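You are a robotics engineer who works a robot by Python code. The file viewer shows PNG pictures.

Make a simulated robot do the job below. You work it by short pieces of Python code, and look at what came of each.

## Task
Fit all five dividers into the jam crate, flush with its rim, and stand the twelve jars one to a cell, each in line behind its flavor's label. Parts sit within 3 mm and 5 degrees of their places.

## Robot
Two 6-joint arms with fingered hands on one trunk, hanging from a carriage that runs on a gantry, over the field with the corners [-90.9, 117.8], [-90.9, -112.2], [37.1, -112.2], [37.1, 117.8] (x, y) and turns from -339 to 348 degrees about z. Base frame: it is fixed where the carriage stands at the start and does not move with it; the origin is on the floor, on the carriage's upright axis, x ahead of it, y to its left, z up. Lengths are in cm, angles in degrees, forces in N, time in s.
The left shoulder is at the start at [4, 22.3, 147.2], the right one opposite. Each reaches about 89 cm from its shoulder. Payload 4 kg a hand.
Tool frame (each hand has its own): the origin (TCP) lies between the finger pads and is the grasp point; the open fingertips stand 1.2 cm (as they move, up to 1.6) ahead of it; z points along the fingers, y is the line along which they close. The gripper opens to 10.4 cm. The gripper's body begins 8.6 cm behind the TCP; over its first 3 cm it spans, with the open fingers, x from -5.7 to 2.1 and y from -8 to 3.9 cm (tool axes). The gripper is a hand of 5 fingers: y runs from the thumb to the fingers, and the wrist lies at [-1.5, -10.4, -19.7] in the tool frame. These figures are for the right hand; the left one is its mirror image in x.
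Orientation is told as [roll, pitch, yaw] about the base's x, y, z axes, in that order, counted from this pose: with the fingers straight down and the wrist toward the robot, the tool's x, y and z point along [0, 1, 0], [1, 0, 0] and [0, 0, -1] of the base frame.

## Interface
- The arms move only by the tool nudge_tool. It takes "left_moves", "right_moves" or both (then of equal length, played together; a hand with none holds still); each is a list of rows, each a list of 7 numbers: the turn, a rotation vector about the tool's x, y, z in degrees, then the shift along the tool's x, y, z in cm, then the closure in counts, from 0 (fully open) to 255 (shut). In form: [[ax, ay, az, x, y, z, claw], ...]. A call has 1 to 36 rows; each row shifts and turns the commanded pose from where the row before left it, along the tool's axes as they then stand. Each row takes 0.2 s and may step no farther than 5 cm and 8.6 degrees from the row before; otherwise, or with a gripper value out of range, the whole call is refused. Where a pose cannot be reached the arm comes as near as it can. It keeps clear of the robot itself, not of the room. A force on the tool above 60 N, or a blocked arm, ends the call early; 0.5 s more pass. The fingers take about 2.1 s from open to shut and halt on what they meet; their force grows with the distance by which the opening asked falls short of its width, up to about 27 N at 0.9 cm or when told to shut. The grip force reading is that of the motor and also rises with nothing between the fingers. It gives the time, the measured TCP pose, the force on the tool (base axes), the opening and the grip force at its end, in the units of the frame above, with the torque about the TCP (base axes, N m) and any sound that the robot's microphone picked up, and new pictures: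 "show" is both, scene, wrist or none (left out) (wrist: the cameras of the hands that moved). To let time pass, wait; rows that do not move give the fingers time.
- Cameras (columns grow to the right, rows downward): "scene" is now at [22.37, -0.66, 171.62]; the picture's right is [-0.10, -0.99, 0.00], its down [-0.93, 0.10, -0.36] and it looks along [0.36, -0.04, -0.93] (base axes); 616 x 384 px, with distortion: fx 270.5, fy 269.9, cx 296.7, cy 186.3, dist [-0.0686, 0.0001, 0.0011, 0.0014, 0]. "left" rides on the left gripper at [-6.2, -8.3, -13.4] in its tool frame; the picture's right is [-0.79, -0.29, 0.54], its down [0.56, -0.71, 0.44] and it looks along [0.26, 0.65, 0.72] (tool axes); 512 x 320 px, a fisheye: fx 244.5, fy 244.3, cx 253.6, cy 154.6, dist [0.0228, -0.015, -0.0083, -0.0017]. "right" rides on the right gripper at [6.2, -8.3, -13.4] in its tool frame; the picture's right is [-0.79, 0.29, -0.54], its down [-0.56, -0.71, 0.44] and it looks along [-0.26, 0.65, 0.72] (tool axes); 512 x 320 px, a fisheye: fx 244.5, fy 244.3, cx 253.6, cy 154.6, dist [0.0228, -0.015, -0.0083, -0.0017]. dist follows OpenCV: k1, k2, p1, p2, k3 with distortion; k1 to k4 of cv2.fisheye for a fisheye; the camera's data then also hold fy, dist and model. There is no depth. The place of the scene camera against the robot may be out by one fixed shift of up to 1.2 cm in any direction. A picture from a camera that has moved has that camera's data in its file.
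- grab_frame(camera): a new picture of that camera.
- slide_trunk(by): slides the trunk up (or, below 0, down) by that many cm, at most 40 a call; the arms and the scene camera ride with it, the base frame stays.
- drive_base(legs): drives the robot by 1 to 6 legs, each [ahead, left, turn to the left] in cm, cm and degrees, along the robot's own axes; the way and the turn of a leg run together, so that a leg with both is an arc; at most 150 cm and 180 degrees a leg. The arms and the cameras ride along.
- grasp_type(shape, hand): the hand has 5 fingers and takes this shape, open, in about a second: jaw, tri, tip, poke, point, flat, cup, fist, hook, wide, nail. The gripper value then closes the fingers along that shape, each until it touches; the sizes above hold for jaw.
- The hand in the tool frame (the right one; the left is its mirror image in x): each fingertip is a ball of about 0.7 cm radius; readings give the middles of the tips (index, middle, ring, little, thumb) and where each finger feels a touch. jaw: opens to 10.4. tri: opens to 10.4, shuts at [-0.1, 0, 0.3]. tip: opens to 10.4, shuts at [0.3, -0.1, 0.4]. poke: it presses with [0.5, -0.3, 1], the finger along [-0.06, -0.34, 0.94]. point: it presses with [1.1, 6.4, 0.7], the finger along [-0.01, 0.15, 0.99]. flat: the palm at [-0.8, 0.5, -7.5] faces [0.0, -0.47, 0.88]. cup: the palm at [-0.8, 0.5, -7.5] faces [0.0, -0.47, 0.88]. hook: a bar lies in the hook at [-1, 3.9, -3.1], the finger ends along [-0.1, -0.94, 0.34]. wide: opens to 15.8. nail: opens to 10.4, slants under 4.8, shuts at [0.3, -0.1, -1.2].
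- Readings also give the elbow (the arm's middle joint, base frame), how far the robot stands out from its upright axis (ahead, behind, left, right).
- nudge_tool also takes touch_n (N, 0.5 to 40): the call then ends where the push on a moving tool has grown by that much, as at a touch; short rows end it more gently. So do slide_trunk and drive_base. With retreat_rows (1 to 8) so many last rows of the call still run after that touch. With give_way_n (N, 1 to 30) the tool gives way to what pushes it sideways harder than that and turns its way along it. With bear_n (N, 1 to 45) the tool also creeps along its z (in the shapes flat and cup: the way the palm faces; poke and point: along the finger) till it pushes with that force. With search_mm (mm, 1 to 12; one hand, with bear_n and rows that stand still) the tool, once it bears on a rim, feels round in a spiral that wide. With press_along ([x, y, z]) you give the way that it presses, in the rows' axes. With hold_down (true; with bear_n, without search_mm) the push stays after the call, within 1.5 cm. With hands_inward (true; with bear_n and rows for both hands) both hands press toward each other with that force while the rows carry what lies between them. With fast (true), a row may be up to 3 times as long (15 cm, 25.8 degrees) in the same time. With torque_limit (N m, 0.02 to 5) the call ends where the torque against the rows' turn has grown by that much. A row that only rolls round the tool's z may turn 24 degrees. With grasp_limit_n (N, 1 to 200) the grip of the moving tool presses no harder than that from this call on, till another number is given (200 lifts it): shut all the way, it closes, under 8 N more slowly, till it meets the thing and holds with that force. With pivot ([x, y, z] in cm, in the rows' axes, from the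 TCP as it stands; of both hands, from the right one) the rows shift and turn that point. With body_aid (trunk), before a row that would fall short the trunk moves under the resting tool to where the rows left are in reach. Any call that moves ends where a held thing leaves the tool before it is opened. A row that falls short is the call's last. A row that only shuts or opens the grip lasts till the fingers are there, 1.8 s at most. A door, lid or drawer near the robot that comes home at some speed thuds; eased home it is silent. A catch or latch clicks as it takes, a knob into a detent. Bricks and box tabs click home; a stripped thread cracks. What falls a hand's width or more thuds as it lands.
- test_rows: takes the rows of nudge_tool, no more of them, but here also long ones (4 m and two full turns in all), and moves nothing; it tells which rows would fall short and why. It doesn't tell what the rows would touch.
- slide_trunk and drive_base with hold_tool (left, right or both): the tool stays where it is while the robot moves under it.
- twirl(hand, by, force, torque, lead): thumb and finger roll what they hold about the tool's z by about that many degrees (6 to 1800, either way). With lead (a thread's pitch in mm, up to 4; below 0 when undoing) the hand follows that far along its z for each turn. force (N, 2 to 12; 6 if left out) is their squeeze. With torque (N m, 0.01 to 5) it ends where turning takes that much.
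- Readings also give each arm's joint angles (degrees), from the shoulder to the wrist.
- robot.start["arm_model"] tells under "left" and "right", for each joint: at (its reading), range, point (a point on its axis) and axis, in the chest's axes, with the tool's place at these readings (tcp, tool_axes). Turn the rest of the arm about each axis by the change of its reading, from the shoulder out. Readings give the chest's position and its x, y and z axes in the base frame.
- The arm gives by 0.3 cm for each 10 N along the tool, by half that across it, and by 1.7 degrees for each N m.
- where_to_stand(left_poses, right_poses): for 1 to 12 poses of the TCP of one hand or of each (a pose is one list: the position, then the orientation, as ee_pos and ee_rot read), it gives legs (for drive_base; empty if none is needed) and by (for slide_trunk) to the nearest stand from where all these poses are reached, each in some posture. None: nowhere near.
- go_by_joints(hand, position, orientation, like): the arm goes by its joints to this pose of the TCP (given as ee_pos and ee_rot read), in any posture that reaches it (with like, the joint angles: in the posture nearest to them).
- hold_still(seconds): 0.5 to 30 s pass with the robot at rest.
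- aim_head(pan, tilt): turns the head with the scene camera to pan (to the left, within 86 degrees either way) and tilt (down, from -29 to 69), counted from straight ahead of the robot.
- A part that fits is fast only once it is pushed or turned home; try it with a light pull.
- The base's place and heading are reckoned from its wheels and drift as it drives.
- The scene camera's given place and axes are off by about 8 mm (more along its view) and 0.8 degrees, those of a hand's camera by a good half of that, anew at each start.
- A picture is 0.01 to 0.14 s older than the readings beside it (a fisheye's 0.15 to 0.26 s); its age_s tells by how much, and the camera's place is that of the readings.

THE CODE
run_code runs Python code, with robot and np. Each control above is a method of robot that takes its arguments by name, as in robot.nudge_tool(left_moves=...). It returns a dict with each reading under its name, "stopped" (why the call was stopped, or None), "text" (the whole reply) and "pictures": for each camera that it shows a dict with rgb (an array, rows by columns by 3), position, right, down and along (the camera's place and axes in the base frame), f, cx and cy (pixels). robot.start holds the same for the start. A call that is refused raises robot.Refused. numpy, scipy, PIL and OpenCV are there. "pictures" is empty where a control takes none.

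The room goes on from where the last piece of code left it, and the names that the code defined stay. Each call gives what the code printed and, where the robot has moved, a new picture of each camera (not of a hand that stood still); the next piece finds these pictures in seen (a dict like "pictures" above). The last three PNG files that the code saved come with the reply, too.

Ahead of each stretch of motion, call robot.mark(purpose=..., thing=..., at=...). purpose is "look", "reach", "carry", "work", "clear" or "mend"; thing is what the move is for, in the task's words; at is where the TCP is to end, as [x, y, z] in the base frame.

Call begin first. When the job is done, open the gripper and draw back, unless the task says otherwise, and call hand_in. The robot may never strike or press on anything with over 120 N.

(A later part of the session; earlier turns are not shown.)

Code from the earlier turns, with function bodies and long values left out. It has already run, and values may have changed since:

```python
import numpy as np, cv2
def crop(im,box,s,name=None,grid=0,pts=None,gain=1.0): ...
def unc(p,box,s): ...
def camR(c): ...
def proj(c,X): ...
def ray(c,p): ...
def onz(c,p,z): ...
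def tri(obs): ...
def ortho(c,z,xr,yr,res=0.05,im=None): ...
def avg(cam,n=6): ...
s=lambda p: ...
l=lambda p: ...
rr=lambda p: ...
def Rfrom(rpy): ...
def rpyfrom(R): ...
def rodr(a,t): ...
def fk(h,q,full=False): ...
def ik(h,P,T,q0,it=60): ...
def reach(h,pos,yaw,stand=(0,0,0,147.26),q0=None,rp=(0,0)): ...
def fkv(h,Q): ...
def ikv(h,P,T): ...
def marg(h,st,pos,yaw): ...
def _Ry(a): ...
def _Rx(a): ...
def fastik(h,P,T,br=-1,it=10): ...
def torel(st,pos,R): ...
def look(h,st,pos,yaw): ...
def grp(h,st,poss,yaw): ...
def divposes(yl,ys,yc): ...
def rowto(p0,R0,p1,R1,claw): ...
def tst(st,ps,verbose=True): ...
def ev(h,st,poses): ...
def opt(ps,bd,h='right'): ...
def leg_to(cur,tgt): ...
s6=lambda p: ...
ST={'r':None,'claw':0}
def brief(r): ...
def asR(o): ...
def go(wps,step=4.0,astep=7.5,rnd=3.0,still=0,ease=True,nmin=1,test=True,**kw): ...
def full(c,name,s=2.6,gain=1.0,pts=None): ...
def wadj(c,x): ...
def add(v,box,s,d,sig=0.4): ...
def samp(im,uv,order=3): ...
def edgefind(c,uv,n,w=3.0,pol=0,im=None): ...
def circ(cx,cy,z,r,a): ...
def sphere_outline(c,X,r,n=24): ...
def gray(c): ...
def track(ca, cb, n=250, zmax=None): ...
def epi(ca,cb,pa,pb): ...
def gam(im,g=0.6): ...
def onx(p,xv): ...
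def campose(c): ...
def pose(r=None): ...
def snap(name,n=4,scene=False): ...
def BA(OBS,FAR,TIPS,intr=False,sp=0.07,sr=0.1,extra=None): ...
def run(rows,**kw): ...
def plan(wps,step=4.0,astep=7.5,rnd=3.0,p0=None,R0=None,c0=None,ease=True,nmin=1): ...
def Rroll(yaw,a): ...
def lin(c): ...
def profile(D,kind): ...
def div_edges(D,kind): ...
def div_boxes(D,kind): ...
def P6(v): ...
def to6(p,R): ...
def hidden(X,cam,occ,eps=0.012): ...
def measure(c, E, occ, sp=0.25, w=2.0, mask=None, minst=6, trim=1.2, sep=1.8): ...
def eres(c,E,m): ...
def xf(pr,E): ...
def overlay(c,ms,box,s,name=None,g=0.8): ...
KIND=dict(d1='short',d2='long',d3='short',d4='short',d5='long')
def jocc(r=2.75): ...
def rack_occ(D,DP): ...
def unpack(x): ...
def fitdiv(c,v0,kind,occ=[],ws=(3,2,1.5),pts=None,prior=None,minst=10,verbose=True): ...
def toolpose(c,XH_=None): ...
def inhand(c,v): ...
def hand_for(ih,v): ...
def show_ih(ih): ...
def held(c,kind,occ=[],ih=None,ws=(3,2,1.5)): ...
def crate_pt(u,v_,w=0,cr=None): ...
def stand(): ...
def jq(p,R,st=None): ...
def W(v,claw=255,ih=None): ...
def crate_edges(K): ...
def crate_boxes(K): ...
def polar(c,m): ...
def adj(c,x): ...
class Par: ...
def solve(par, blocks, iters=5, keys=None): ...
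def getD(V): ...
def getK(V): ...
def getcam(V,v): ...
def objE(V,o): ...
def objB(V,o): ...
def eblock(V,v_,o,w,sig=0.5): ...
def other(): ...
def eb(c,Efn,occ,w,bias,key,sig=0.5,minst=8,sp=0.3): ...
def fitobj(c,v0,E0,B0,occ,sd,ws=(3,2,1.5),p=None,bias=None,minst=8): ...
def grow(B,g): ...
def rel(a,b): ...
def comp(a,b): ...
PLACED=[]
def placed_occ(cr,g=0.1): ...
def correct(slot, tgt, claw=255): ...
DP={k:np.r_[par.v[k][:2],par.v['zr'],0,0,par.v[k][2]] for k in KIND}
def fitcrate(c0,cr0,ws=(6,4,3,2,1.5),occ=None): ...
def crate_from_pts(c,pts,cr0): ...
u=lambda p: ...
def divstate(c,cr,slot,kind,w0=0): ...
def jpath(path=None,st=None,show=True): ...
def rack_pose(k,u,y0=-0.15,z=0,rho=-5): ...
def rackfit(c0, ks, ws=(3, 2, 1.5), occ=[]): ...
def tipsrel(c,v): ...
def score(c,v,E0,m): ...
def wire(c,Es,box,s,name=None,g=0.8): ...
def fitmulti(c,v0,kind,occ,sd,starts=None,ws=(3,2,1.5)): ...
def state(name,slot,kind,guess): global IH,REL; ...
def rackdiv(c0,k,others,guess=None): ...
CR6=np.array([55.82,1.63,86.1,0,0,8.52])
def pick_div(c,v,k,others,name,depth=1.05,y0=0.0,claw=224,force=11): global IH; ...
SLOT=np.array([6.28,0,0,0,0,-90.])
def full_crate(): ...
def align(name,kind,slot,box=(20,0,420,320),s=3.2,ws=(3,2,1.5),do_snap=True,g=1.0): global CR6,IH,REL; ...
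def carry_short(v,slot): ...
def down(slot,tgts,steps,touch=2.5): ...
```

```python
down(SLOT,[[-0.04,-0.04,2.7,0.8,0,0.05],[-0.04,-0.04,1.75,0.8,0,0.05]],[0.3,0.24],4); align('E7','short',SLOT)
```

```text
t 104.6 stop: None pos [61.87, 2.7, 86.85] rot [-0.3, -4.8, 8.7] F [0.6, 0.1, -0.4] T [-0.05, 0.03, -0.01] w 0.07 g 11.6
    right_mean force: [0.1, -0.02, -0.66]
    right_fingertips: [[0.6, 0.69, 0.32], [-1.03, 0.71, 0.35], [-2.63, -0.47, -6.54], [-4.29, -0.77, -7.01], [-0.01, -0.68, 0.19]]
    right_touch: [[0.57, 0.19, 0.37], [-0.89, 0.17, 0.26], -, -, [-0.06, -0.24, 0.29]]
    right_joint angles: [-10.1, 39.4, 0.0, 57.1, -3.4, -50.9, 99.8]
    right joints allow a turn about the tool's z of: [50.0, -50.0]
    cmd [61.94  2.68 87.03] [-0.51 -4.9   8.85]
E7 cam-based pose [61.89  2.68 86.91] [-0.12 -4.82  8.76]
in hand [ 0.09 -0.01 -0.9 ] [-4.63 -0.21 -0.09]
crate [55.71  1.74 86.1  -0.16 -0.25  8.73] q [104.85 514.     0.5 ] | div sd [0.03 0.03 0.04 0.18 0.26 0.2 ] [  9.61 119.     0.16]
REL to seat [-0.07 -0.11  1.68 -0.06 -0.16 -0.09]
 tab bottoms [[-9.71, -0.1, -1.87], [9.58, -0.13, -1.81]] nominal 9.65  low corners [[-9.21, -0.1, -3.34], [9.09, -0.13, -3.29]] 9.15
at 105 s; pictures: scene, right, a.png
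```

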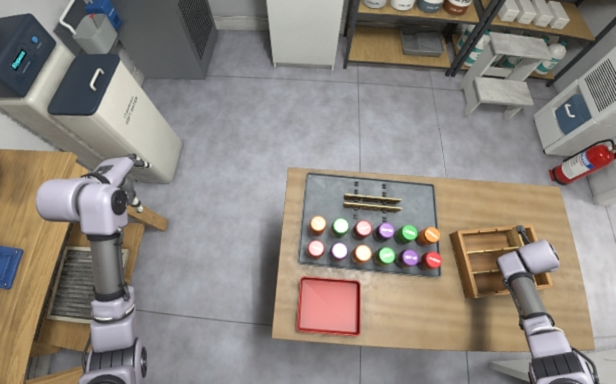

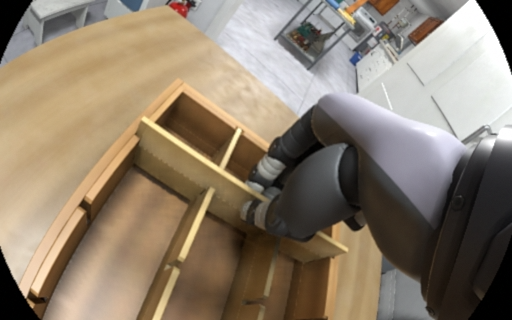

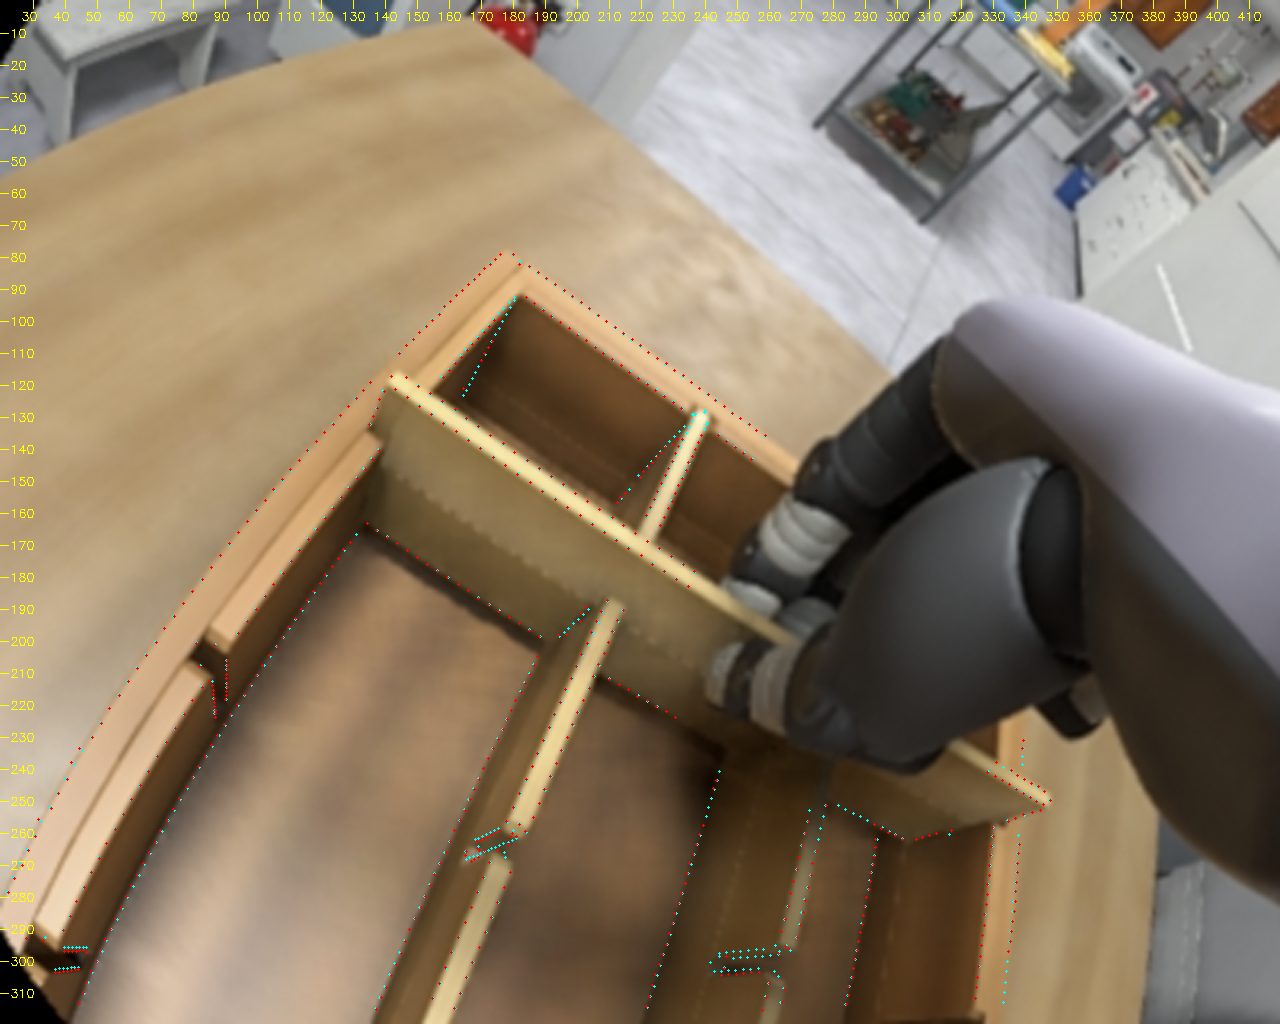

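```python
robot.mark(purpose='work',thing='short divider',at=[61.9,2.7,85.2])
down(SLOT,[[-0.04,-0.09,1.0,0,0,-0.09],[-0.04,-0.09,0.3,0,0,-0.09],[-0.04,-0.09,-0.3,0,0,-0.09]],[0.23,0.35,0.16],4.5); align('E8','short',SLOT)
```

```text
t 107.1 stop: stopped in row 10 (right hand): the force on the tool changed by as much as was asked; the commanded pose now lies on the row's line, as far along as the tool got pos [61.98, 2.77, 85.24] rot [-0.3, -4.8, 8.7] F [-0.2, -1.2, 0.9] T [0.03, -0.01, -0.01] w 0.08 g 10.8
    right_fingertips: [[0.69, 0.56, 0.47], [-1.06, 0.7, 0.3], [-2.63, -0.47, -6.54], [-4.29, -0.77, -7.01], [0.0, -0.79, 0.2]]
    right_touch: [[0.56, 0.06, 0.39], [-1.01, 0.08, 0.26], -, -, [-0.1, -0.32, 0.28]]
    right_joint angles: [-6.8, 37.5, 0.0, 50.8, -5.9, -47.2, 99.5]
    right joints allow a turn about the tool's z of: [40.0, -50.0]
    stopped in row 10 (right hand): the force on the tool changed by as much as was asked; the commanded pose now lies on the row's line, as far along as the tool got
    cmd [61.98  2.65 85.24] [-0.35 -4.96  8.84]
E8 cam-based pose [62.13  2.67 85.29] [-0.14 -4.8   8.76]
in hand [-0.02 -0.04 -0.93] [-4.75  0.4   0.03]
crate [55.82  1.69 86.14  0.1  -0.05  8.78] q [ 73.32 548.     0.32] | div sd [0.05 0.05 0.06 0.27 0.36 0.28] [ 3.27 97.    0.14]
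REL to seat [ 0.02 -0.01  0.06  0.    0.16  0.03]
 tab bottoms [[-9.64, -0.01, -3.43], [9.65, -0.0, -3.48]] nominal 9.65  low corners [[-9.15, -0.01, -4.9], [9.15, -0.0, -4.96]] 9.15
at 107 s; pictures: scene, right, a.png
```

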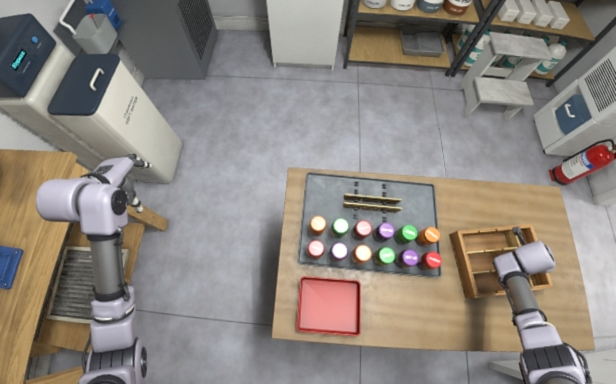

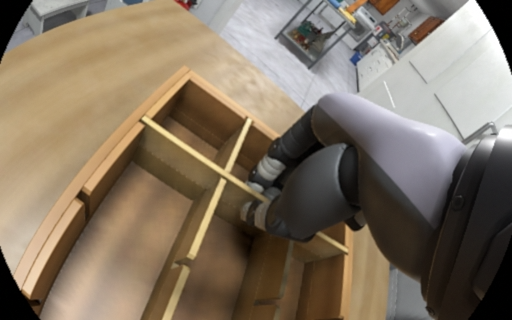

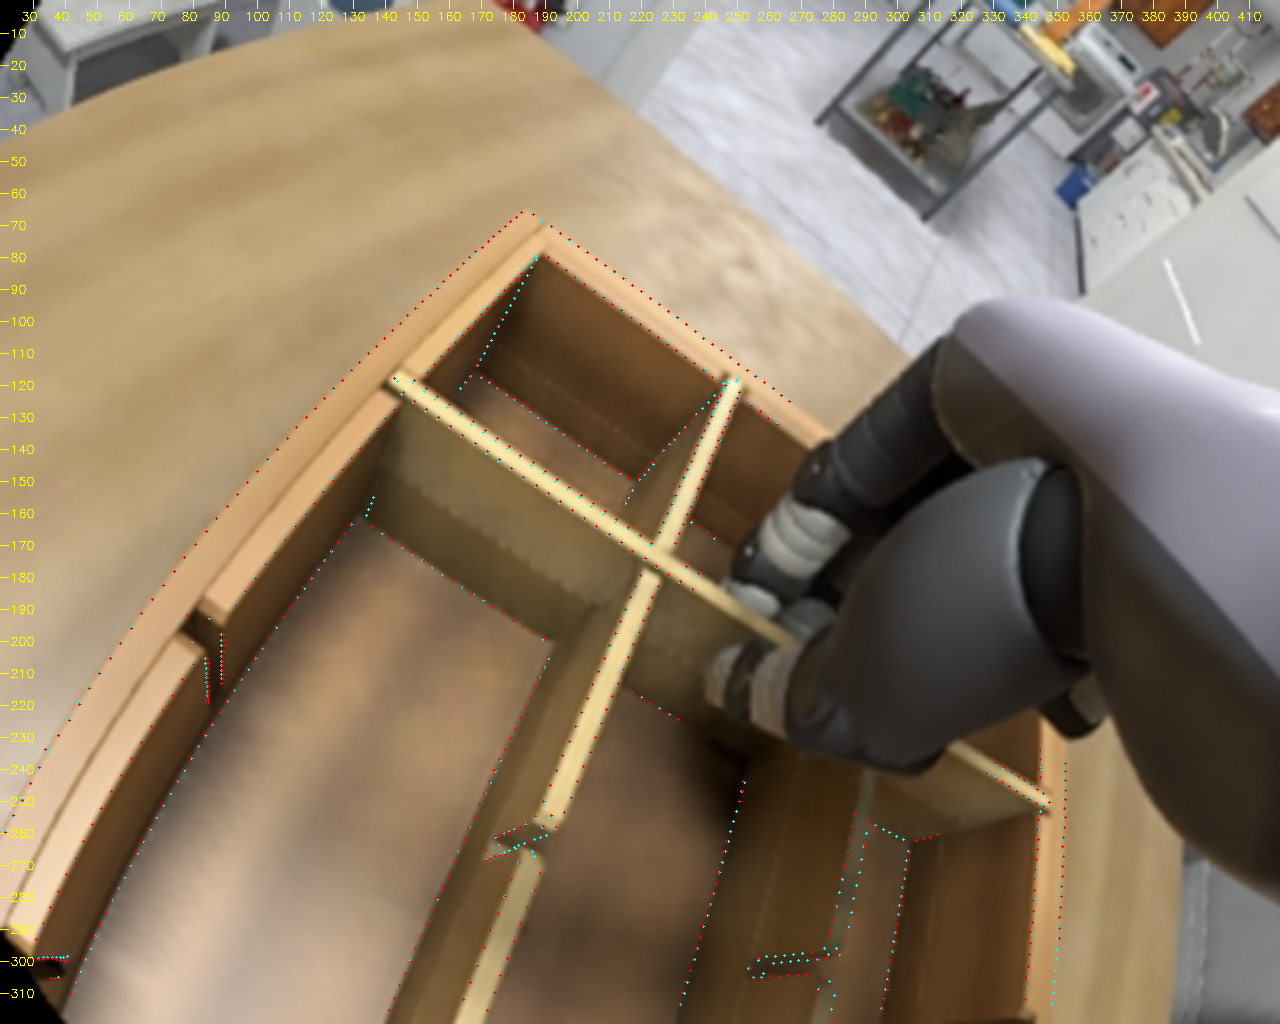

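```python
import inspect
print(ST['cmd'] if 'cmd' in ST else ST)
print(stand())
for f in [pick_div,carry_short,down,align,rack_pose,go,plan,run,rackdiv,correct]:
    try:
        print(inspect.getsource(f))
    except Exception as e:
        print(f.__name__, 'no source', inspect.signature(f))
print(PLACED, SLOT, CR6, DP)
```

```text
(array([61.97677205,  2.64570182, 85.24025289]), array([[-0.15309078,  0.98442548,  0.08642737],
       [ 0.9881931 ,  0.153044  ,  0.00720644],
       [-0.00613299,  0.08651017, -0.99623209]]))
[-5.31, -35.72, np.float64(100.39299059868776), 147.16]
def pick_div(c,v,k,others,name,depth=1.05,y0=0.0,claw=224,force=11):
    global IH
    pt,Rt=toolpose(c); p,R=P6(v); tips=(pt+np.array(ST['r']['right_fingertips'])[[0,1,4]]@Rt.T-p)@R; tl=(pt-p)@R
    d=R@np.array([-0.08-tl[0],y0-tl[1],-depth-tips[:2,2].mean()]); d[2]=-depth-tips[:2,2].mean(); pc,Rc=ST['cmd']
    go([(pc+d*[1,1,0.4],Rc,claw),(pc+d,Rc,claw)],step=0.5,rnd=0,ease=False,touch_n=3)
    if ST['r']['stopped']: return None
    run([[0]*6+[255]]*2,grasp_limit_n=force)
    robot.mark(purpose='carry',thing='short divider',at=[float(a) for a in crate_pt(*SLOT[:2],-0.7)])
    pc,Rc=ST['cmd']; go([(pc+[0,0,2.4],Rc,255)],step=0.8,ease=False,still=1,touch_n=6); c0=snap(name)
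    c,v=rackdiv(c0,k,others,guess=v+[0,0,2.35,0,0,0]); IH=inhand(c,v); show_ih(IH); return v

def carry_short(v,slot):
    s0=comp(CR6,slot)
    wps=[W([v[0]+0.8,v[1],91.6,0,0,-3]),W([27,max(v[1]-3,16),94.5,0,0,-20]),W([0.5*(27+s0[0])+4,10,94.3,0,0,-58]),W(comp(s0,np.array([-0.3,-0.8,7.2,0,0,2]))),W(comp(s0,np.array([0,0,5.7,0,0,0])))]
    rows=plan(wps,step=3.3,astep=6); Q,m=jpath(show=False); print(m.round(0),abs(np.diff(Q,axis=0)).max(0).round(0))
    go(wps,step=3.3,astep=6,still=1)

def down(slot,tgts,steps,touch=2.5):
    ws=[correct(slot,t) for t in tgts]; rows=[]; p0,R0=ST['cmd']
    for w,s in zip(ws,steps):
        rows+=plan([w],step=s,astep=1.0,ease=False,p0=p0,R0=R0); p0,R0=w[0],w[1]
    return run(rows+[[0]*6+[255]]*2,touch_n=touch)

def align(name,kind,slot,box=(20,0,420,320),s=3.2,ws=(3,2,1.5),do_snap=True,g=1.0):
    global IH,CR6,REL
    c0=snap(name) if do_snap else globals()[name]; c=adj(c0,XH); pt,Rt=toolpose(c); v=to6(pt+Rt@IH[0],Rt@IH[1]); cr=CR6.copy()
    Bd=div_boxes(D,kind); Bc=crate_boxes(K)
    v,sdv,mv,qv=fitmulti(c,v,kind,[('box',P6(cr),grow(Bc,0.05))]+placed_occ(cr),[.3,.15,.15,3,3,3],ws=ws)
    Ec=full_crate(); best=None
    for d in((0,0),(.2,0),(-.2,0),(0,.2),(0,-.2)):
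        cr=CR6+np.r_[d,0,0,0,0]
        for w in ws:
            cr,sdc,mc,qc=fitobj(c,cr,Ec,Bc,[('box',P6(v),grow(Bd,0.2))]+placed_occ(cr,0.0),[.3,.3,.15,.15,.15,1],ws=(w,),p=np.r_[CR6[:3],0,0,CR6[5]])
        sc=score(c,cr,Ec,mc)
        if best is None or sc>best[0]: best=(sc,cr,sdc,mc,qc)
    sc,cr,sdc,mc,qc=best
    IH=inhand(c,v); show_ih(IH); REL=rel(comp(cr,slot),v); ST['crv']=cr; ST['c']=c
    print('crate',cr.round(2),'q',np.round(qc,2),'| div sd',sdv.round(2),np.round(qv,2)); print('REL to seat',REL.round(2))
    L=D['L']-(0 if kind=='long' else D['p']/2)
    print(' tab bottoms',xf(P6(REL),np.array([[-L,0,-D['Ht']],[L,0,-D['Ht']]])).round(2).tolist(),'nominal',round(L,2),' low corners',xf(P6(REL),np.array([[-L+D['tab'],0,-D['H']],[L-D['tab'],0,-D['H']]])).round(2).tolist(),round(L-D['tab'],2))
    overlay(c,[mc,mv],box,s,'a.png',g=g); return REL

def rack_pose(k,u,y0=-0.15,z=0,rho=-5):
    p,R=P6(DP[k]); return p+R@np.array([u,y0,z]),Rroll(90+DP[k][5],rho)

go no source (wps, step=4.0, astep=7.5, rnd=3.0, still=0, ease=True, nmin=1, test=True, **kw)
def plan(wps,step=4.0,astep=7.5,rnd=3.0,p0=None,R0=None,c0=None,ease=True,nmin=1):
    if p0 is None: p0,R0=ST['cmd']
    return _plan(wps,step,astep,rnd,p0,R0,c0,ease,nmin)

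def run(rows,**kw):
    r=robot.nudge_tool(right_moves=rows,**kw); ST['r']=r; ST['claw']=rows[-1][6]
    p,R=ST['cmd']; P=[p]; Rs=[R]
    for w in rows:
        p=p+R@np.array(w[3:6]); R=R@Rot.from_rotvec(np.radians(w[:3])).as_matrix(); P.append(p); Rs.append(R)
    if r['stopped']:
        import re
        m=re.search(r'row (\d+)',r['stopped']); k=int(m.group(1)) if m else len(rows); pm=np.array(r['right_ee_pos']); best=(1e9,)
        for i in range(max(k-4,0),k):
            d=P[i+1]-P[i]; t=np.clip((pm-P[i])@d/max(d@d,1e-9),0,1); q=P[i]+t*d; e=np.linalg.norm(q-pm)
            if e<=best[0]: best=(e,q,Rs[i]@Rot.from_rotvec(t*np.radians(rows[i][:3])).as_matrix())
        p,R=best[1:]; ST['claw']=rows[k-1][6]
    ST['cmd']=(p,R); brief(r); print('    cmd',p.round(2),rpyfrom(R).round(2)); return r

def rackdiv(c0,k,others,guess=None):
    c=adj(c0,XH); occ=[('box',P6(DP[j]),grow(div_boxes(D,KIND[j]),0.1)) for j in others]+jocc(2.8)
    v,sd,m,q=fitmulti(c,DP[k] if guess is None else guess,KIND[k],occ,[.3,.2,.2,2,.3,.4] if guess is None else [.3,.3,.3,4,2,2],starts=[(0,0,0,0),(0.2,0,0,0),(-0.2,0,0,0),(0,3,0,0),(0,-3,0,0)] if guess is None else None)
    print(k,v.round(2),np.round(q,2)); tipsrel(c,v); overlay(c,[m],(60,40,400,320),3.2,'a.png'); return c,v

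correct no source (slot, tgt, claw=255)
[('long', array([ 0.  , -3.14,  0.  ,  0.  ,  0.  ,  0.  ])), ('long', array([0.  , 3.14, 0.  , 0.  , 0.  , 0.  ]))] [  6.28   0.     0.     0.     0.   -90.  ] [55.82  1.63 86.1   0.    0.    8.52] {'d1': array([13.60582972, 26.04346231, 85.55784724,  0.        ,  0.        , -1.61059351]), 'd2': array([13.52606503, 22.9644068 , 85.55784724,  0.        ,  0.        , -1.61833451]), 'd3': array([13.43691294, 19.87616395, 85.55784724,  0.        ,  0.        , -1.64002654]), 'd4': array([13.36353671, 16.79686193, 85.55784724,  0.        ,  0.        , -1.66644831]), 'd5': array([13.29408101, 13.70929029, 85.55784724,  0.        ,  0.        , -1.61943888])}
at 107 s; pictures: none, as the robot has not moved
```

```python
PLACED.append(('short',SLOT.copy()))
print(KIND)
pc,Rc=ST['cmd']
ph,Rh=rack_pose('d3',-0.1,y0=0.0,z=1.4,rho=-4)
print(ph,rpyfrom(Rh))
wps=[(pc+[0,0,4.2],Rc,208),([48,8,92.2],Rroll(32,-4),212),([27,17,92.2],Rroll(72,-4),220),(ph+[0.6,0,1.8],Rh,228),(ph,Rh,228)]
rows=plan(wps,step=3.6); Q,m=jpath(show=False); print(len(rows),m.round(0),abs(np.diff(Q,axis=0)).max(0).round(0))
```

```text
{'d1': 'short', 'd2': 'long', 'd3': 'short', 'd4': 'short', 'd5': 'long'}
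[13.3369539  19.87902595 86.95784724] [ 0.         -4.         88.35997346]
19 [34. 34. 33. 34. 35. 37. 39. 43. 46. 47. 46. 45. 44. 42. 41. 39. 36. 33. 32.] [4. 4. 8. 3. 4. 8.]
at 107 s; pictures: none, as the robot has not moved
```

```python
robot.mark(purpose='clear',thing='short divider',at=[float(a) for a in pc+[0,0,4.2]])
run([[0]*6+[208]]*2)
robot.mark(purpose='reach',thing='short divider',at=[float(a) for a in ph])
go(wps,step=3.6,still=2)
c0=snap('r3a',scene=True)
c,v=rackdiv(c0,'d3',['d4'])
full(Sr3a,'b.png')
```

```text
t 108.7 stop: None pos [61.97, 2.78, 85.22] rot [-0.3, -4.8, 8.7] F [0.5, -0.4, 0.3] T [0.0, 0.0, 0.01] w 1.9 g 0.1
    right_mean force: [-0.19, -0.01, 0.36]
    right_fingertips: [[0.64, 1.7, 0.38], [-0.99, 1.64, 0.39], [-2.54, -0.7, -5.6], [-4.25, -0.86, -6.16], [0.01, -1.7, 0.31]]
    right_joint angles: [-6.7, 37.5, 0.0, 50.7, -6.0, -47.2, 99.4]
    right joints allow a turn about the tool's z of: [40.0, -50.0]
    cmd [61.98  2.65 85.24] [-0.35 -4.96  8.84]
t 113.0 stop: None pos [13.26, 20.14, 87.14] rot [0.0, -4.4, 88.3] F [0.5, -1.0, 0.0] T [-0.01, 0.02, 0.01] w 1.09 g 0.0
    right_mean force: [-0.12, -0.04, 0.21]
    right_fingertips: [[0.64, 1.26, 0.38], [-0.98, 1.29, 0.45], [-2.55, -0.74, -5.47], [-4.2, -0.97, -6.21], [0.0, -1.42, 0.34]]
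    right_joint angles: [3.8, -1.2, 0.0, 76.1, -14.0, -39.9, 19.2]
    right joints allow a turn about the tool's z of: [120.0, -120.0]
    cmd [13.34 19.88 86.96] [-0.   -4.   88.36]
r3a cam-based pose [13.45 19.97 87.17] [ 0.03 -4.42 88.35]
d3 [13.43 19.89 85.55  0.37 -0.01 -1.63] [ 19.75 150.     0.18]
tool [0.01 0.09 1.62] tips [[-0.63, 1.37, 1.33], [0.99, 1.41, 1.26], [0.01, -1.3, 1.18]]
at 113 s; pictures: scene, right, a.png, b.png
```

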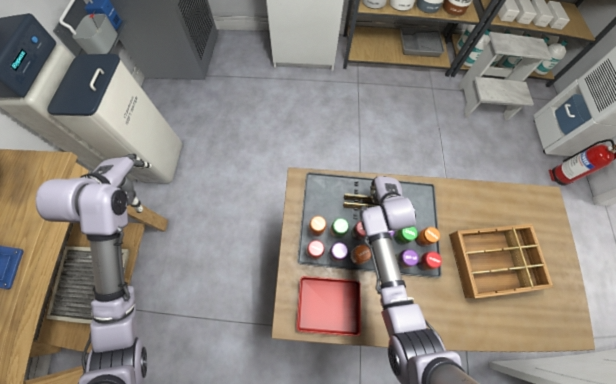

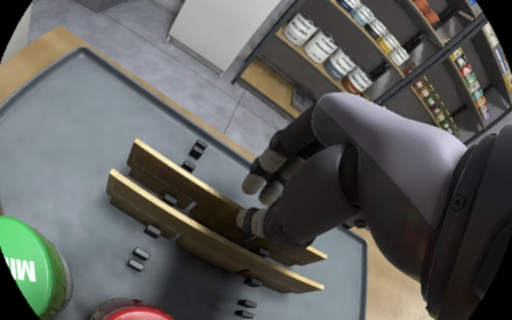

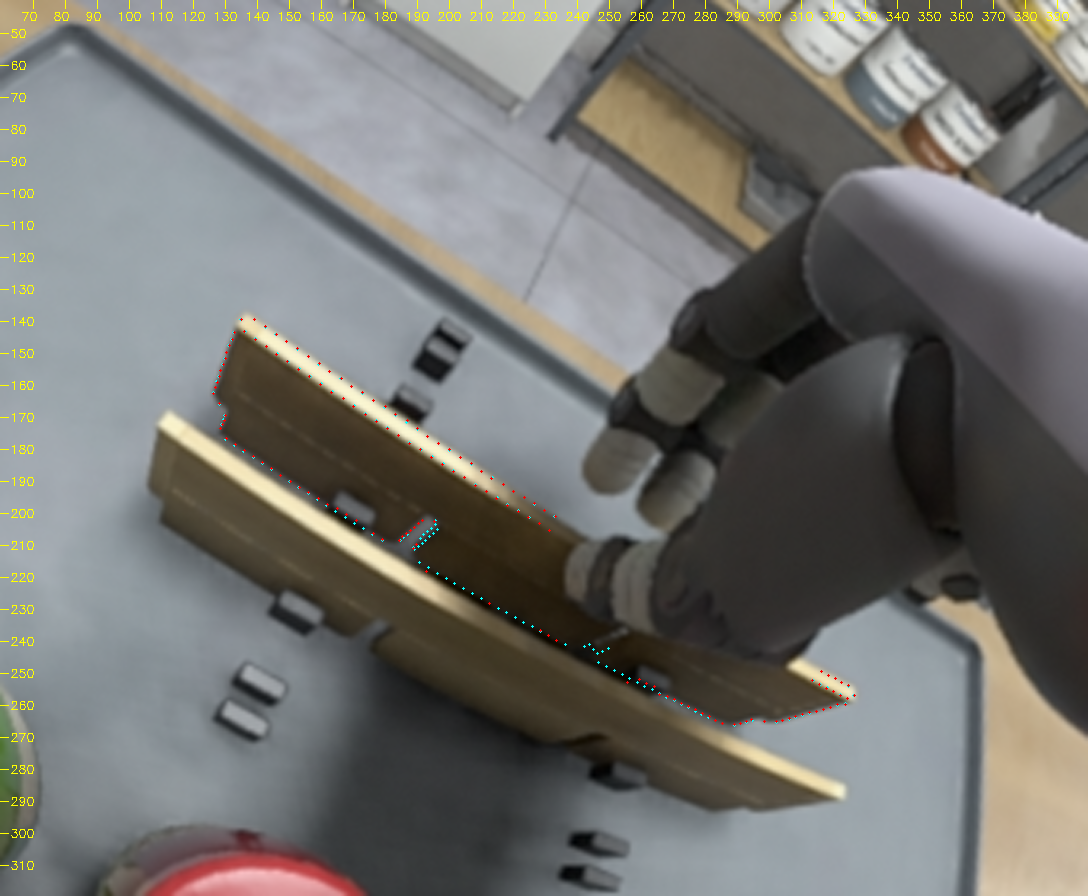

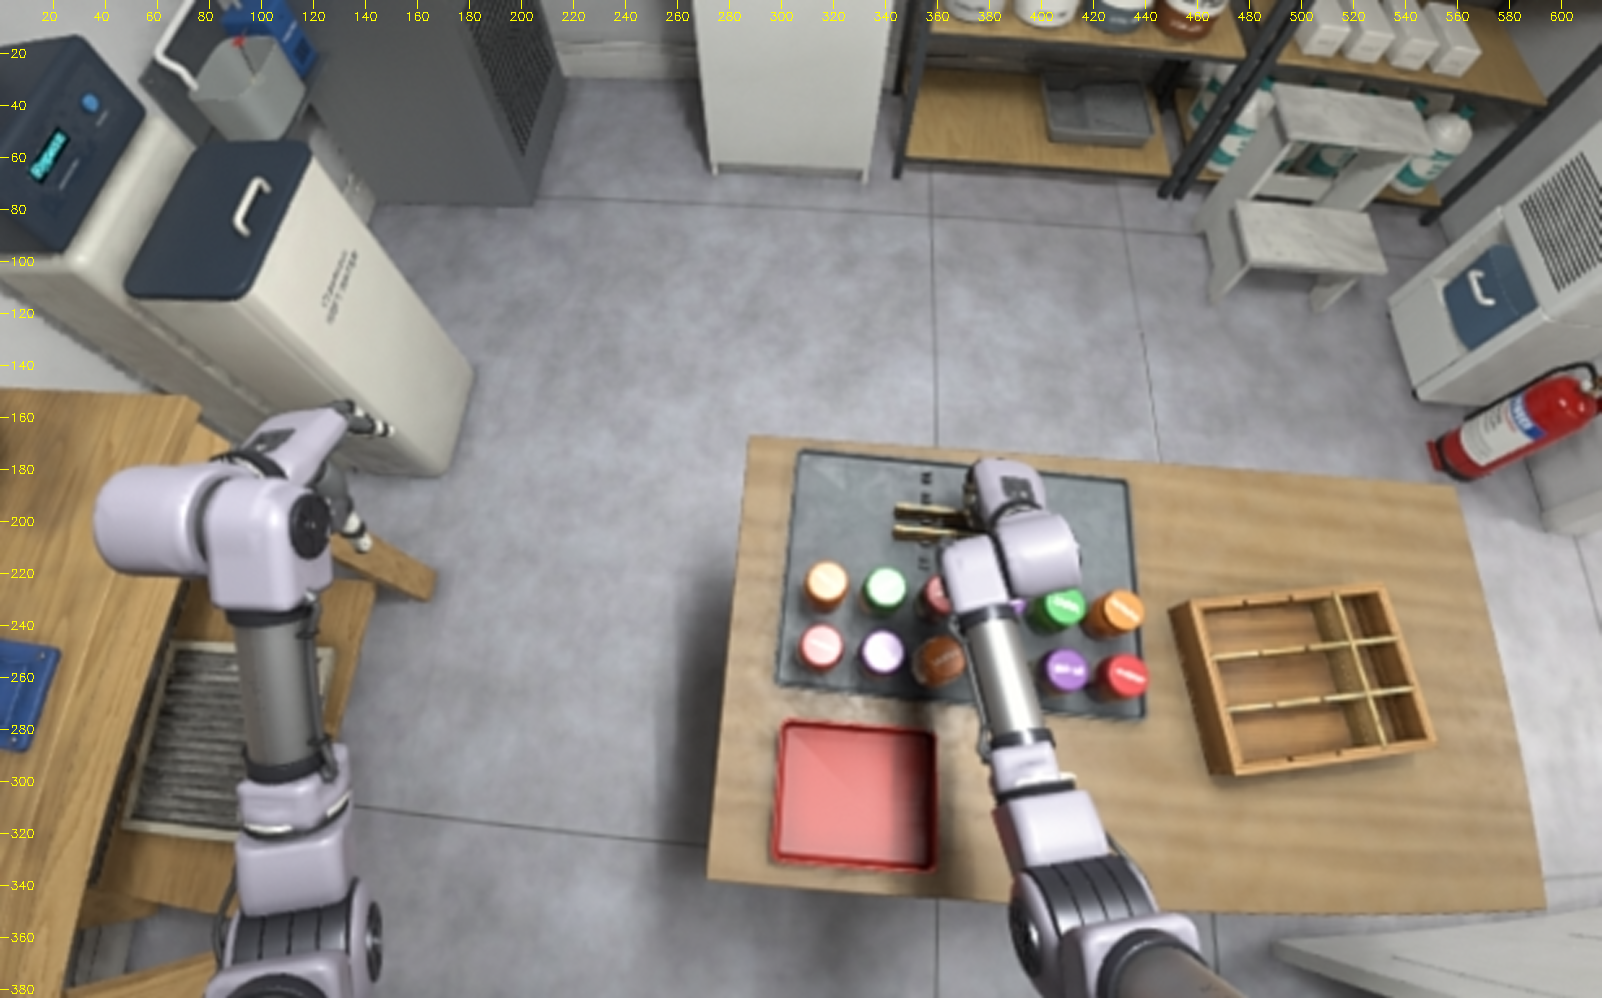

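```python
SLOT=np.array([0.,0,0,0,0,-90.])
v=pick_div(c,v,'d3',['d4'],'r3b',depth=0.8,y0=0,claw=228,force=11)
```

```text
t 114.5 stop: None pos [13.26, 19.97, 85.13] rot [0.1, -4.4, 88.3] F [0.2, -0.2, 0.1] T [0.02, 0.05, -0.01] w 1.09 g 0.0
    right_fingertips: [[0.64, 1.26, 0.38], [-0.98, 1.29, 0.45], [-2.55, -0.74, -5.47], [-4.2, -0.97, -6.21], [0.0, -1.42, 0.34]]
    right_joint angles: [4.7, -1.1, 0.0, 70.8, -15.4, -35.5, 21.1]
    right joints allow a turn about the tool's z of: [110.0, -110.0]
    cmd [13.24 19.81 84.87] [-0.   -4.   88.36]
t 116.0 stop: None pos [13.27, 19.96, 85.14] rot [0.1, -4.4, 88.3] F [0.5, -0.3, 0.2] T [-0.02, 0.0, -0.01] w 0.02 g 11.4
    right_mean force: [0.23, -0.12, 0.21]
    right_fingertips: [[0.59, 0.68, 0.41], [-0.98, 0.71, 0.42], [-2.6, -0.68, -6.14], [-4.19, -0.99, -6.69], [0.03, -0.65, 0.35]]
    right_touch: [[0.55, 0.2, 0.41], [-1.04, 0.19, 0.32], -, -, [0.01, -0.25, 0.31]]
    right_joint angles: [4.7, -1.1, 0.0, 70.8, -15.4, -35.6, 21.1]
    right joints allow a turn about the tool's z of: [110.0, -110.0]
    cmd [13.24 19.81 84.87] [-0.   -4.   88.36]
t 117.4 stop: None pos [13.13, 19.9, 87.44] rot [0.0, -4.4, 88.3] F [0.7, -0.2, 0.1] T [0.01, -0.03, -0.02] w 0.01 g 10.8
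    right_fingertips: [[0.59, 0.68, 0.41], [-0.98, 0.71, 0.42], [-2.64, -0.46, -6.57], [-4.28, -0.76, -7.02], [0.03, -0.65, 0.35]]
    right_touch: [[0.6, 0.19, 0.42], [-1.03, 0.21, 0.24], -, -, [0.0, -0.16, 0.24]]
    right_joint angles: [3.4, -1.4, 0.0, 77.3, -14.0, -40.7, 19.1]
    right joints allow a turn about the tool's z of: [120.0, -120.0]
    cmd [13.24 19.81 87.27] [-0.   -4.   88.36]
r3b cam-based pose [13.24 19.77 87.58] [ 0.07 -4.43 88.15]
d3 [13.3  19.71 88.05  0.01 -0.61 -3.25] [  9.63 157.     0.13]
tool [-0.06  0.05 -0.47] tips [[-0.68, 0.75, -0.82], [0.89, 0.82, -0.84], [-0.08, -0.57, -0.87]]
in hand [-0.06 -0.02 -0.47] [-4.42 -0.79 -1.34]
at 117 s; pictures: scene, right, a.png
```

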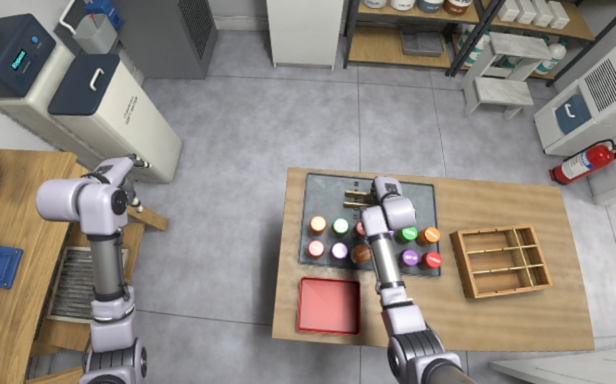

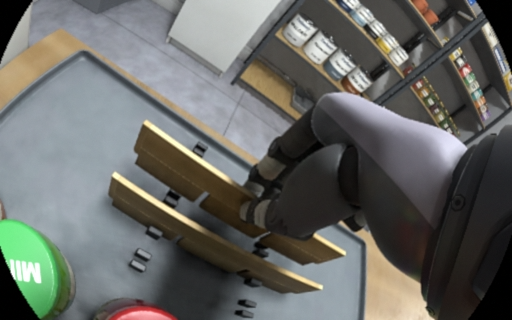

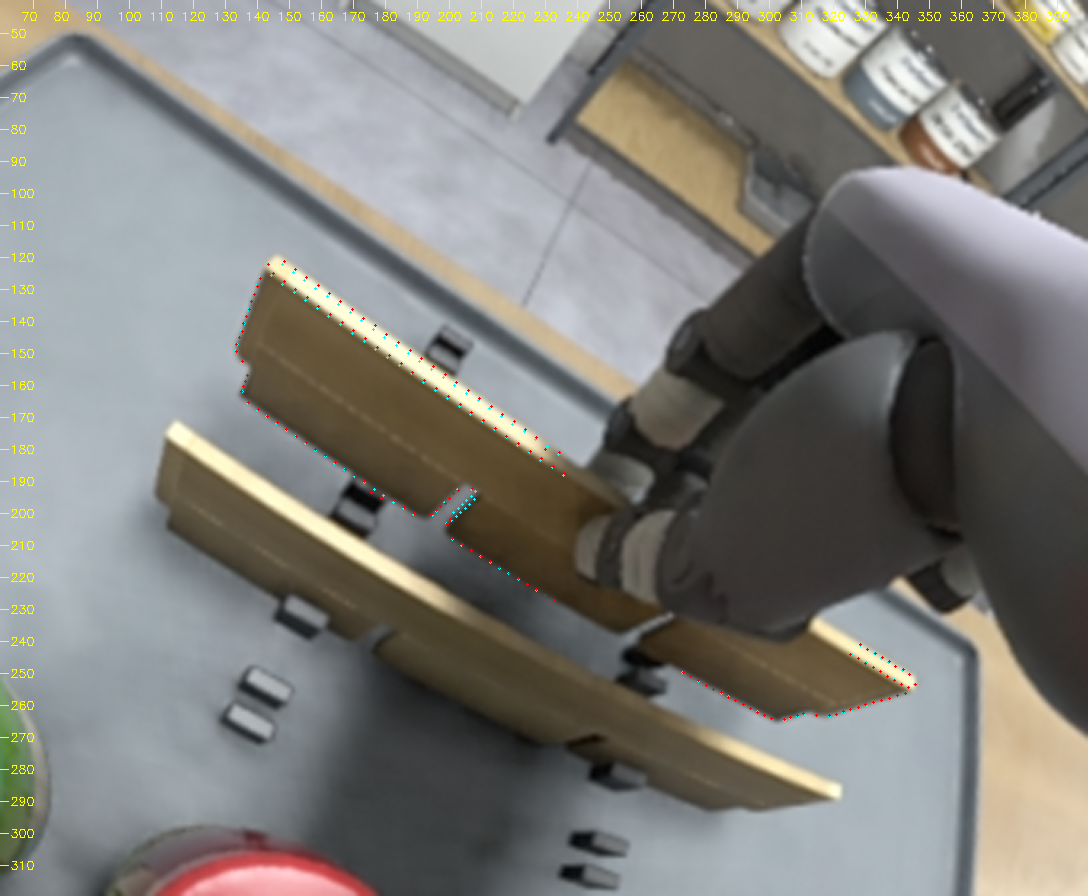

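```python
carry_short(v,SLOT)
align('s3a','short',SLOT)
```

```text
[33. 34. 38. 42. 44. 45. 46. 47. 49. 50. 47. 45. 42. 39. 36. 34. 31. 31. 32.] [3. 4. 5. 2. 3. 7.]
t 121.6 stop: None pos [55.8, 1.65, 91.47] rot [0.7, -4.3, 9.6] F [1.0, 0.3, -1.0] T [-0.01, 0.01, 0.0] w 0.01 g 11.6
    right_fingertips: [[0.59, 0.68, 0.41], [-0.98, 0.71, 0.42], [-2.64, -0.46, -6.57], [-4.28, -0.76, -7.02], [0.03, -0.65, 0.35]]
    right_touch: [[0.65, 0.22, 0.41], [-1.05, 0.11, 0.31], -, -, [0.01, -0.23, 0.33]]
    right_joint angles: [-24.0, 43.5, 0.0, 83.1, -0.4, -65.1, 107.4]
    right joints allow a turn about the tool's z of: [110.0, -70.0]
    cmd [55.86  1.7  91.33] [ 0.68 -4.44  9.86]
s3a cam-based pose [55.91  1.48 91.46] [ 0.72 -4.34  9.68]
in hand [-0.06 -0.01 -0.44] [-4.57 -0.96 -1.83]
crate [55.76  1.62 86.1   0.16 -0.14  8.7 ] q [110.98 729.     0.35] | div sd [0.02 0.02 0.03 0.14 0.19 0.13] [ 14.78 154.     0.24]
REL to seat [ 0.21  0.1   5.8  -0.39 -0.26 -0.86]
 tab bottoms [[-9.42, 0.22, 2.24], [9.87, -0.07, 2.33]] nominal 9.65  low corners [[-8.92, 0.2, 0.77], [9.38, -0.07, 0.85]] 9.15
at 122 s; pictures: scene, right, a.png
```

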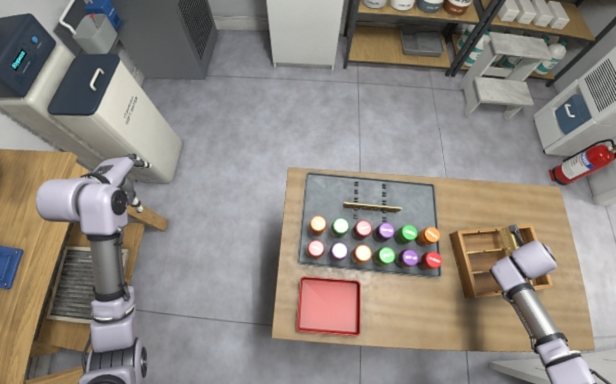

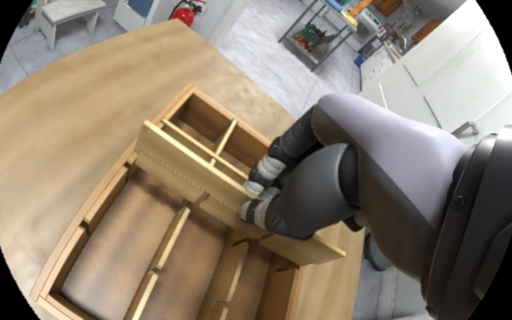

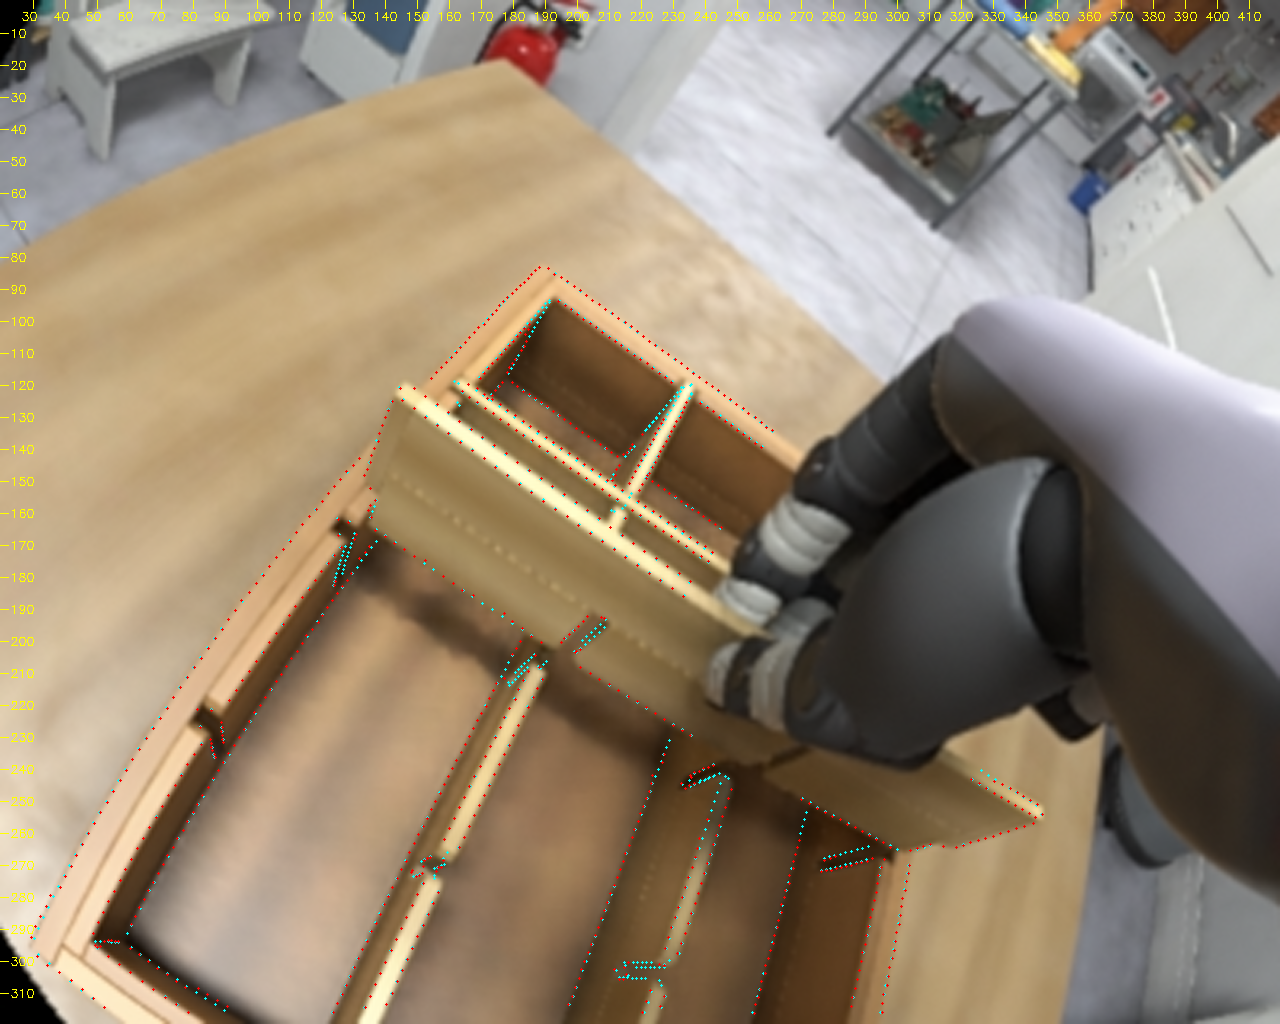

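```python
down(SLOT,[[0,0,5.25,0,0,0],[0,0,3.95,0,0,0]],[0.3,0.33],2)
align('s3b','short',SLOT)
```

```text
t 123.4 stop: None pos [55.63, 1.89, 89.44] rot [1.2, -4.7, 10.7] F [0.0, -0.5, 0.3] T [-0.04, 0.02, 0.01] w 0.01 g 11.5
    right_mean force: [-0.19, -0.16, -0.67]
    right_fingertips: [[0.59, 0.68, 0.41], [-1.01, 0.59, 0.41], [-2.67, -0.36, -6.56], [-4.26, -0.77, -6.94], [0.03, -0.65, 0.35]]
    right_touch: [[0.49, 0.18, 0.43], [-0.92, 0.17, 0.28], -, -, [-0.04, -0.18, 0.28]]
    right_joint angles: [-21.2, 40.1, 0.0, 78.3, -4.2, -61.6, 106.0]
    right joints allow a turn about the tool's z of: [100.0, -60.0]
    cmd [55.74  1.9  89.48] [ 0.93 -4.85 10.71]
s3b cam-based pose [55.71  2.   89.56] [ 1.2  -4.72 10.61]
in hand [-0.07 -0.05 -0.46] [-4.5  -1.42 -1.58]
crate [55.69  1.82 86.08  0.22  0.02  8.6 ] q [112.33 686.     0.32] | div sd [0.02 0.02 0.03 0.14 0.2  0.14] [  6.72 148.     0.16]
REL to seat [-0.11 -0.04  3.93  0.2  -0.31  0.41]
 tab bottoms [[-9.74, -0.1, 0.36], [9.55, 0.04, 0.46]] nominal 9.65  low corners [[-9.23, -0.09, -1.11], [9.07, 0.04, -1.01]] 9.15
at 123 s; pictures: scene, right, a.png
```

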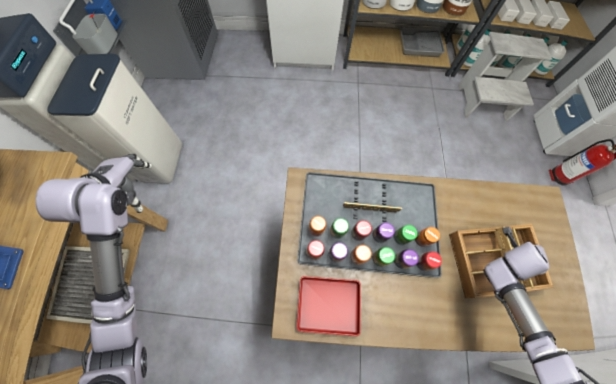

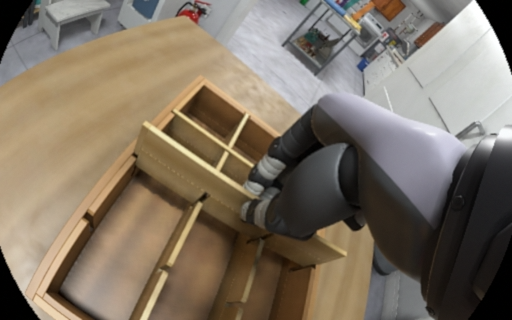

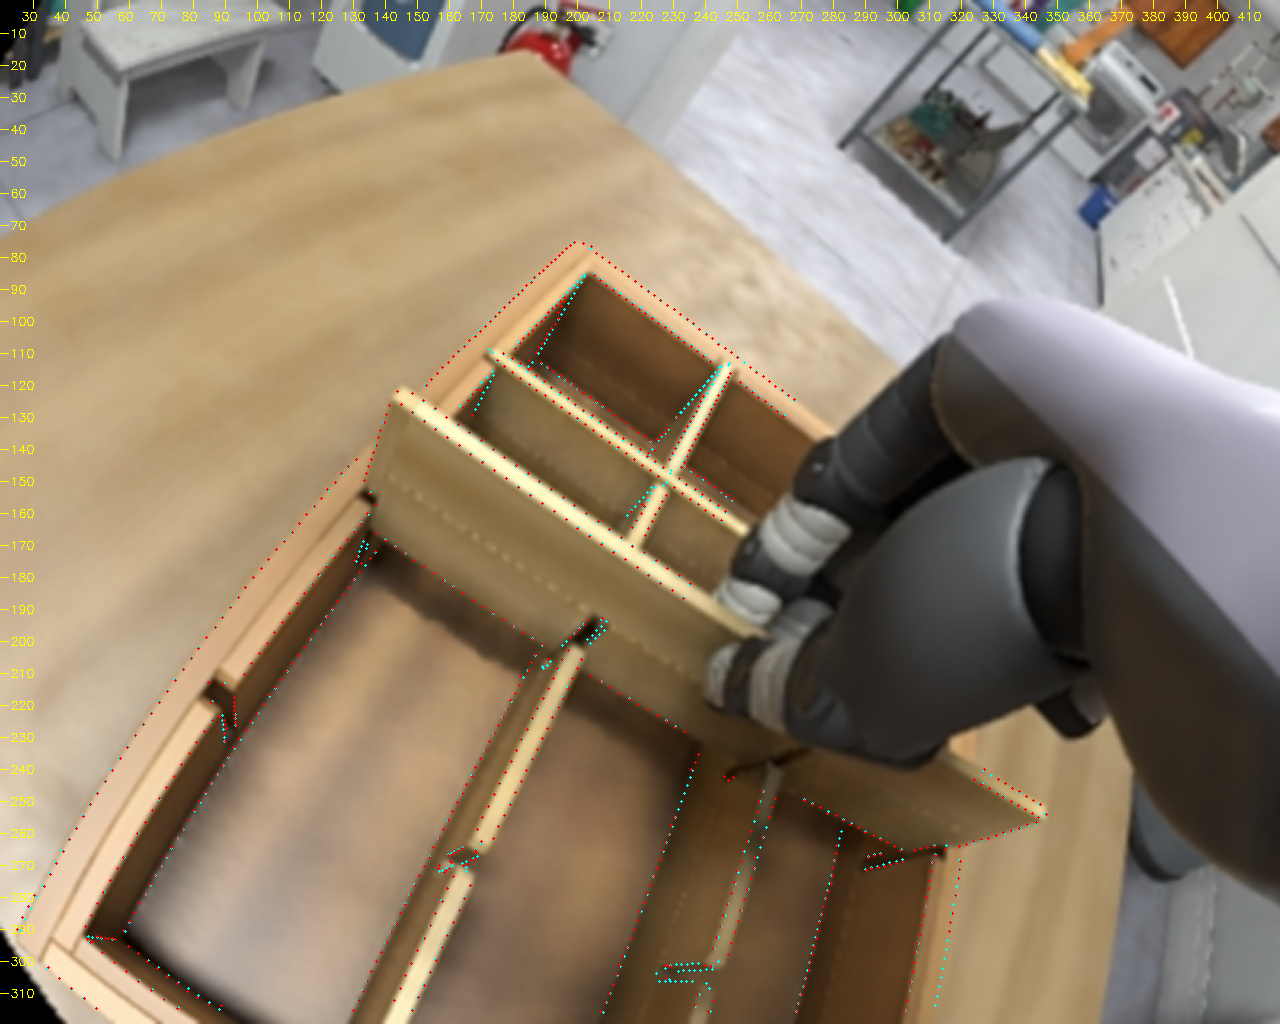

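```python
down(SLOT,[[0,0,3.62,0,0,0],[0,0,2.75,0,0,0]],[0.17,0.22],3)
align('s3c','short',SLOT)
```

```text
t 125.4 stop: stopped in row 7 (right hand): the force on the tool changed by as much as was asked; the commanded pose now lies on the row's line, as far along as the tool got pos [55.75, 1.85, 88.49] rot [1.6, -4.9, 10.1] F [-0.2, -1.0, 0.6] T [0.0, 0.01, 0.0] w 0.01 g 11.0
    right_fingertips: [[0.62, 0.58, 0.4], [-1.01, 0.59, 0.41], [-2.67, -0.36, -6.56], [-4.26, -0.77, -6.94], [-0.01, -0.81, 0.28]]
    right_touch: [[0.58, 0.26, 0.4], [-1.03, 0.11, 0.29], -, -, [-0.02, -0.23, 0.34]]
    right_joint angles: [-20.2, 38.8, 0.0, 75.8, -5.6, -59.9, 106.5]
    right joints allow a turn about the tool's z of: [90.0, -60.0]
    stopped in row 7 (right hand): the force on the tool changed by as much as was asked; the commanded pose now lies on the row's line, as far along as the tool got
    cmd [55.8   1.81 88.49] [ 1.25 -4.65 10.27]
s3c cam-based pose [55.85  1.77 88.64] [ 1.69 -4.72  9.97]
in hand [-0.15 -0.08 -0.5 ] [-5.26  1.66 -1.94]
crate [55.72  1.78 86.18  0.21  0.06  8.53] q [131.6  674.     0.37] | div sd [0.02 0.02 0.03 0.16 0.23 0.16] [ 17.73 144.     0.2 ]
REL to seat [ 0.19  0.01  2.95 -0.52  3.28 -0.22]
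 tab bottoms [[-9.64, 0.02, -0.01], [9.62, -0.05, -1.11]] nominal 9.65  low corners [[-9.23, 0.01, -1.51], [9.04, -0.06, -2.56]] 9.15
at 125 s; pictures: scene, right, a.png
```

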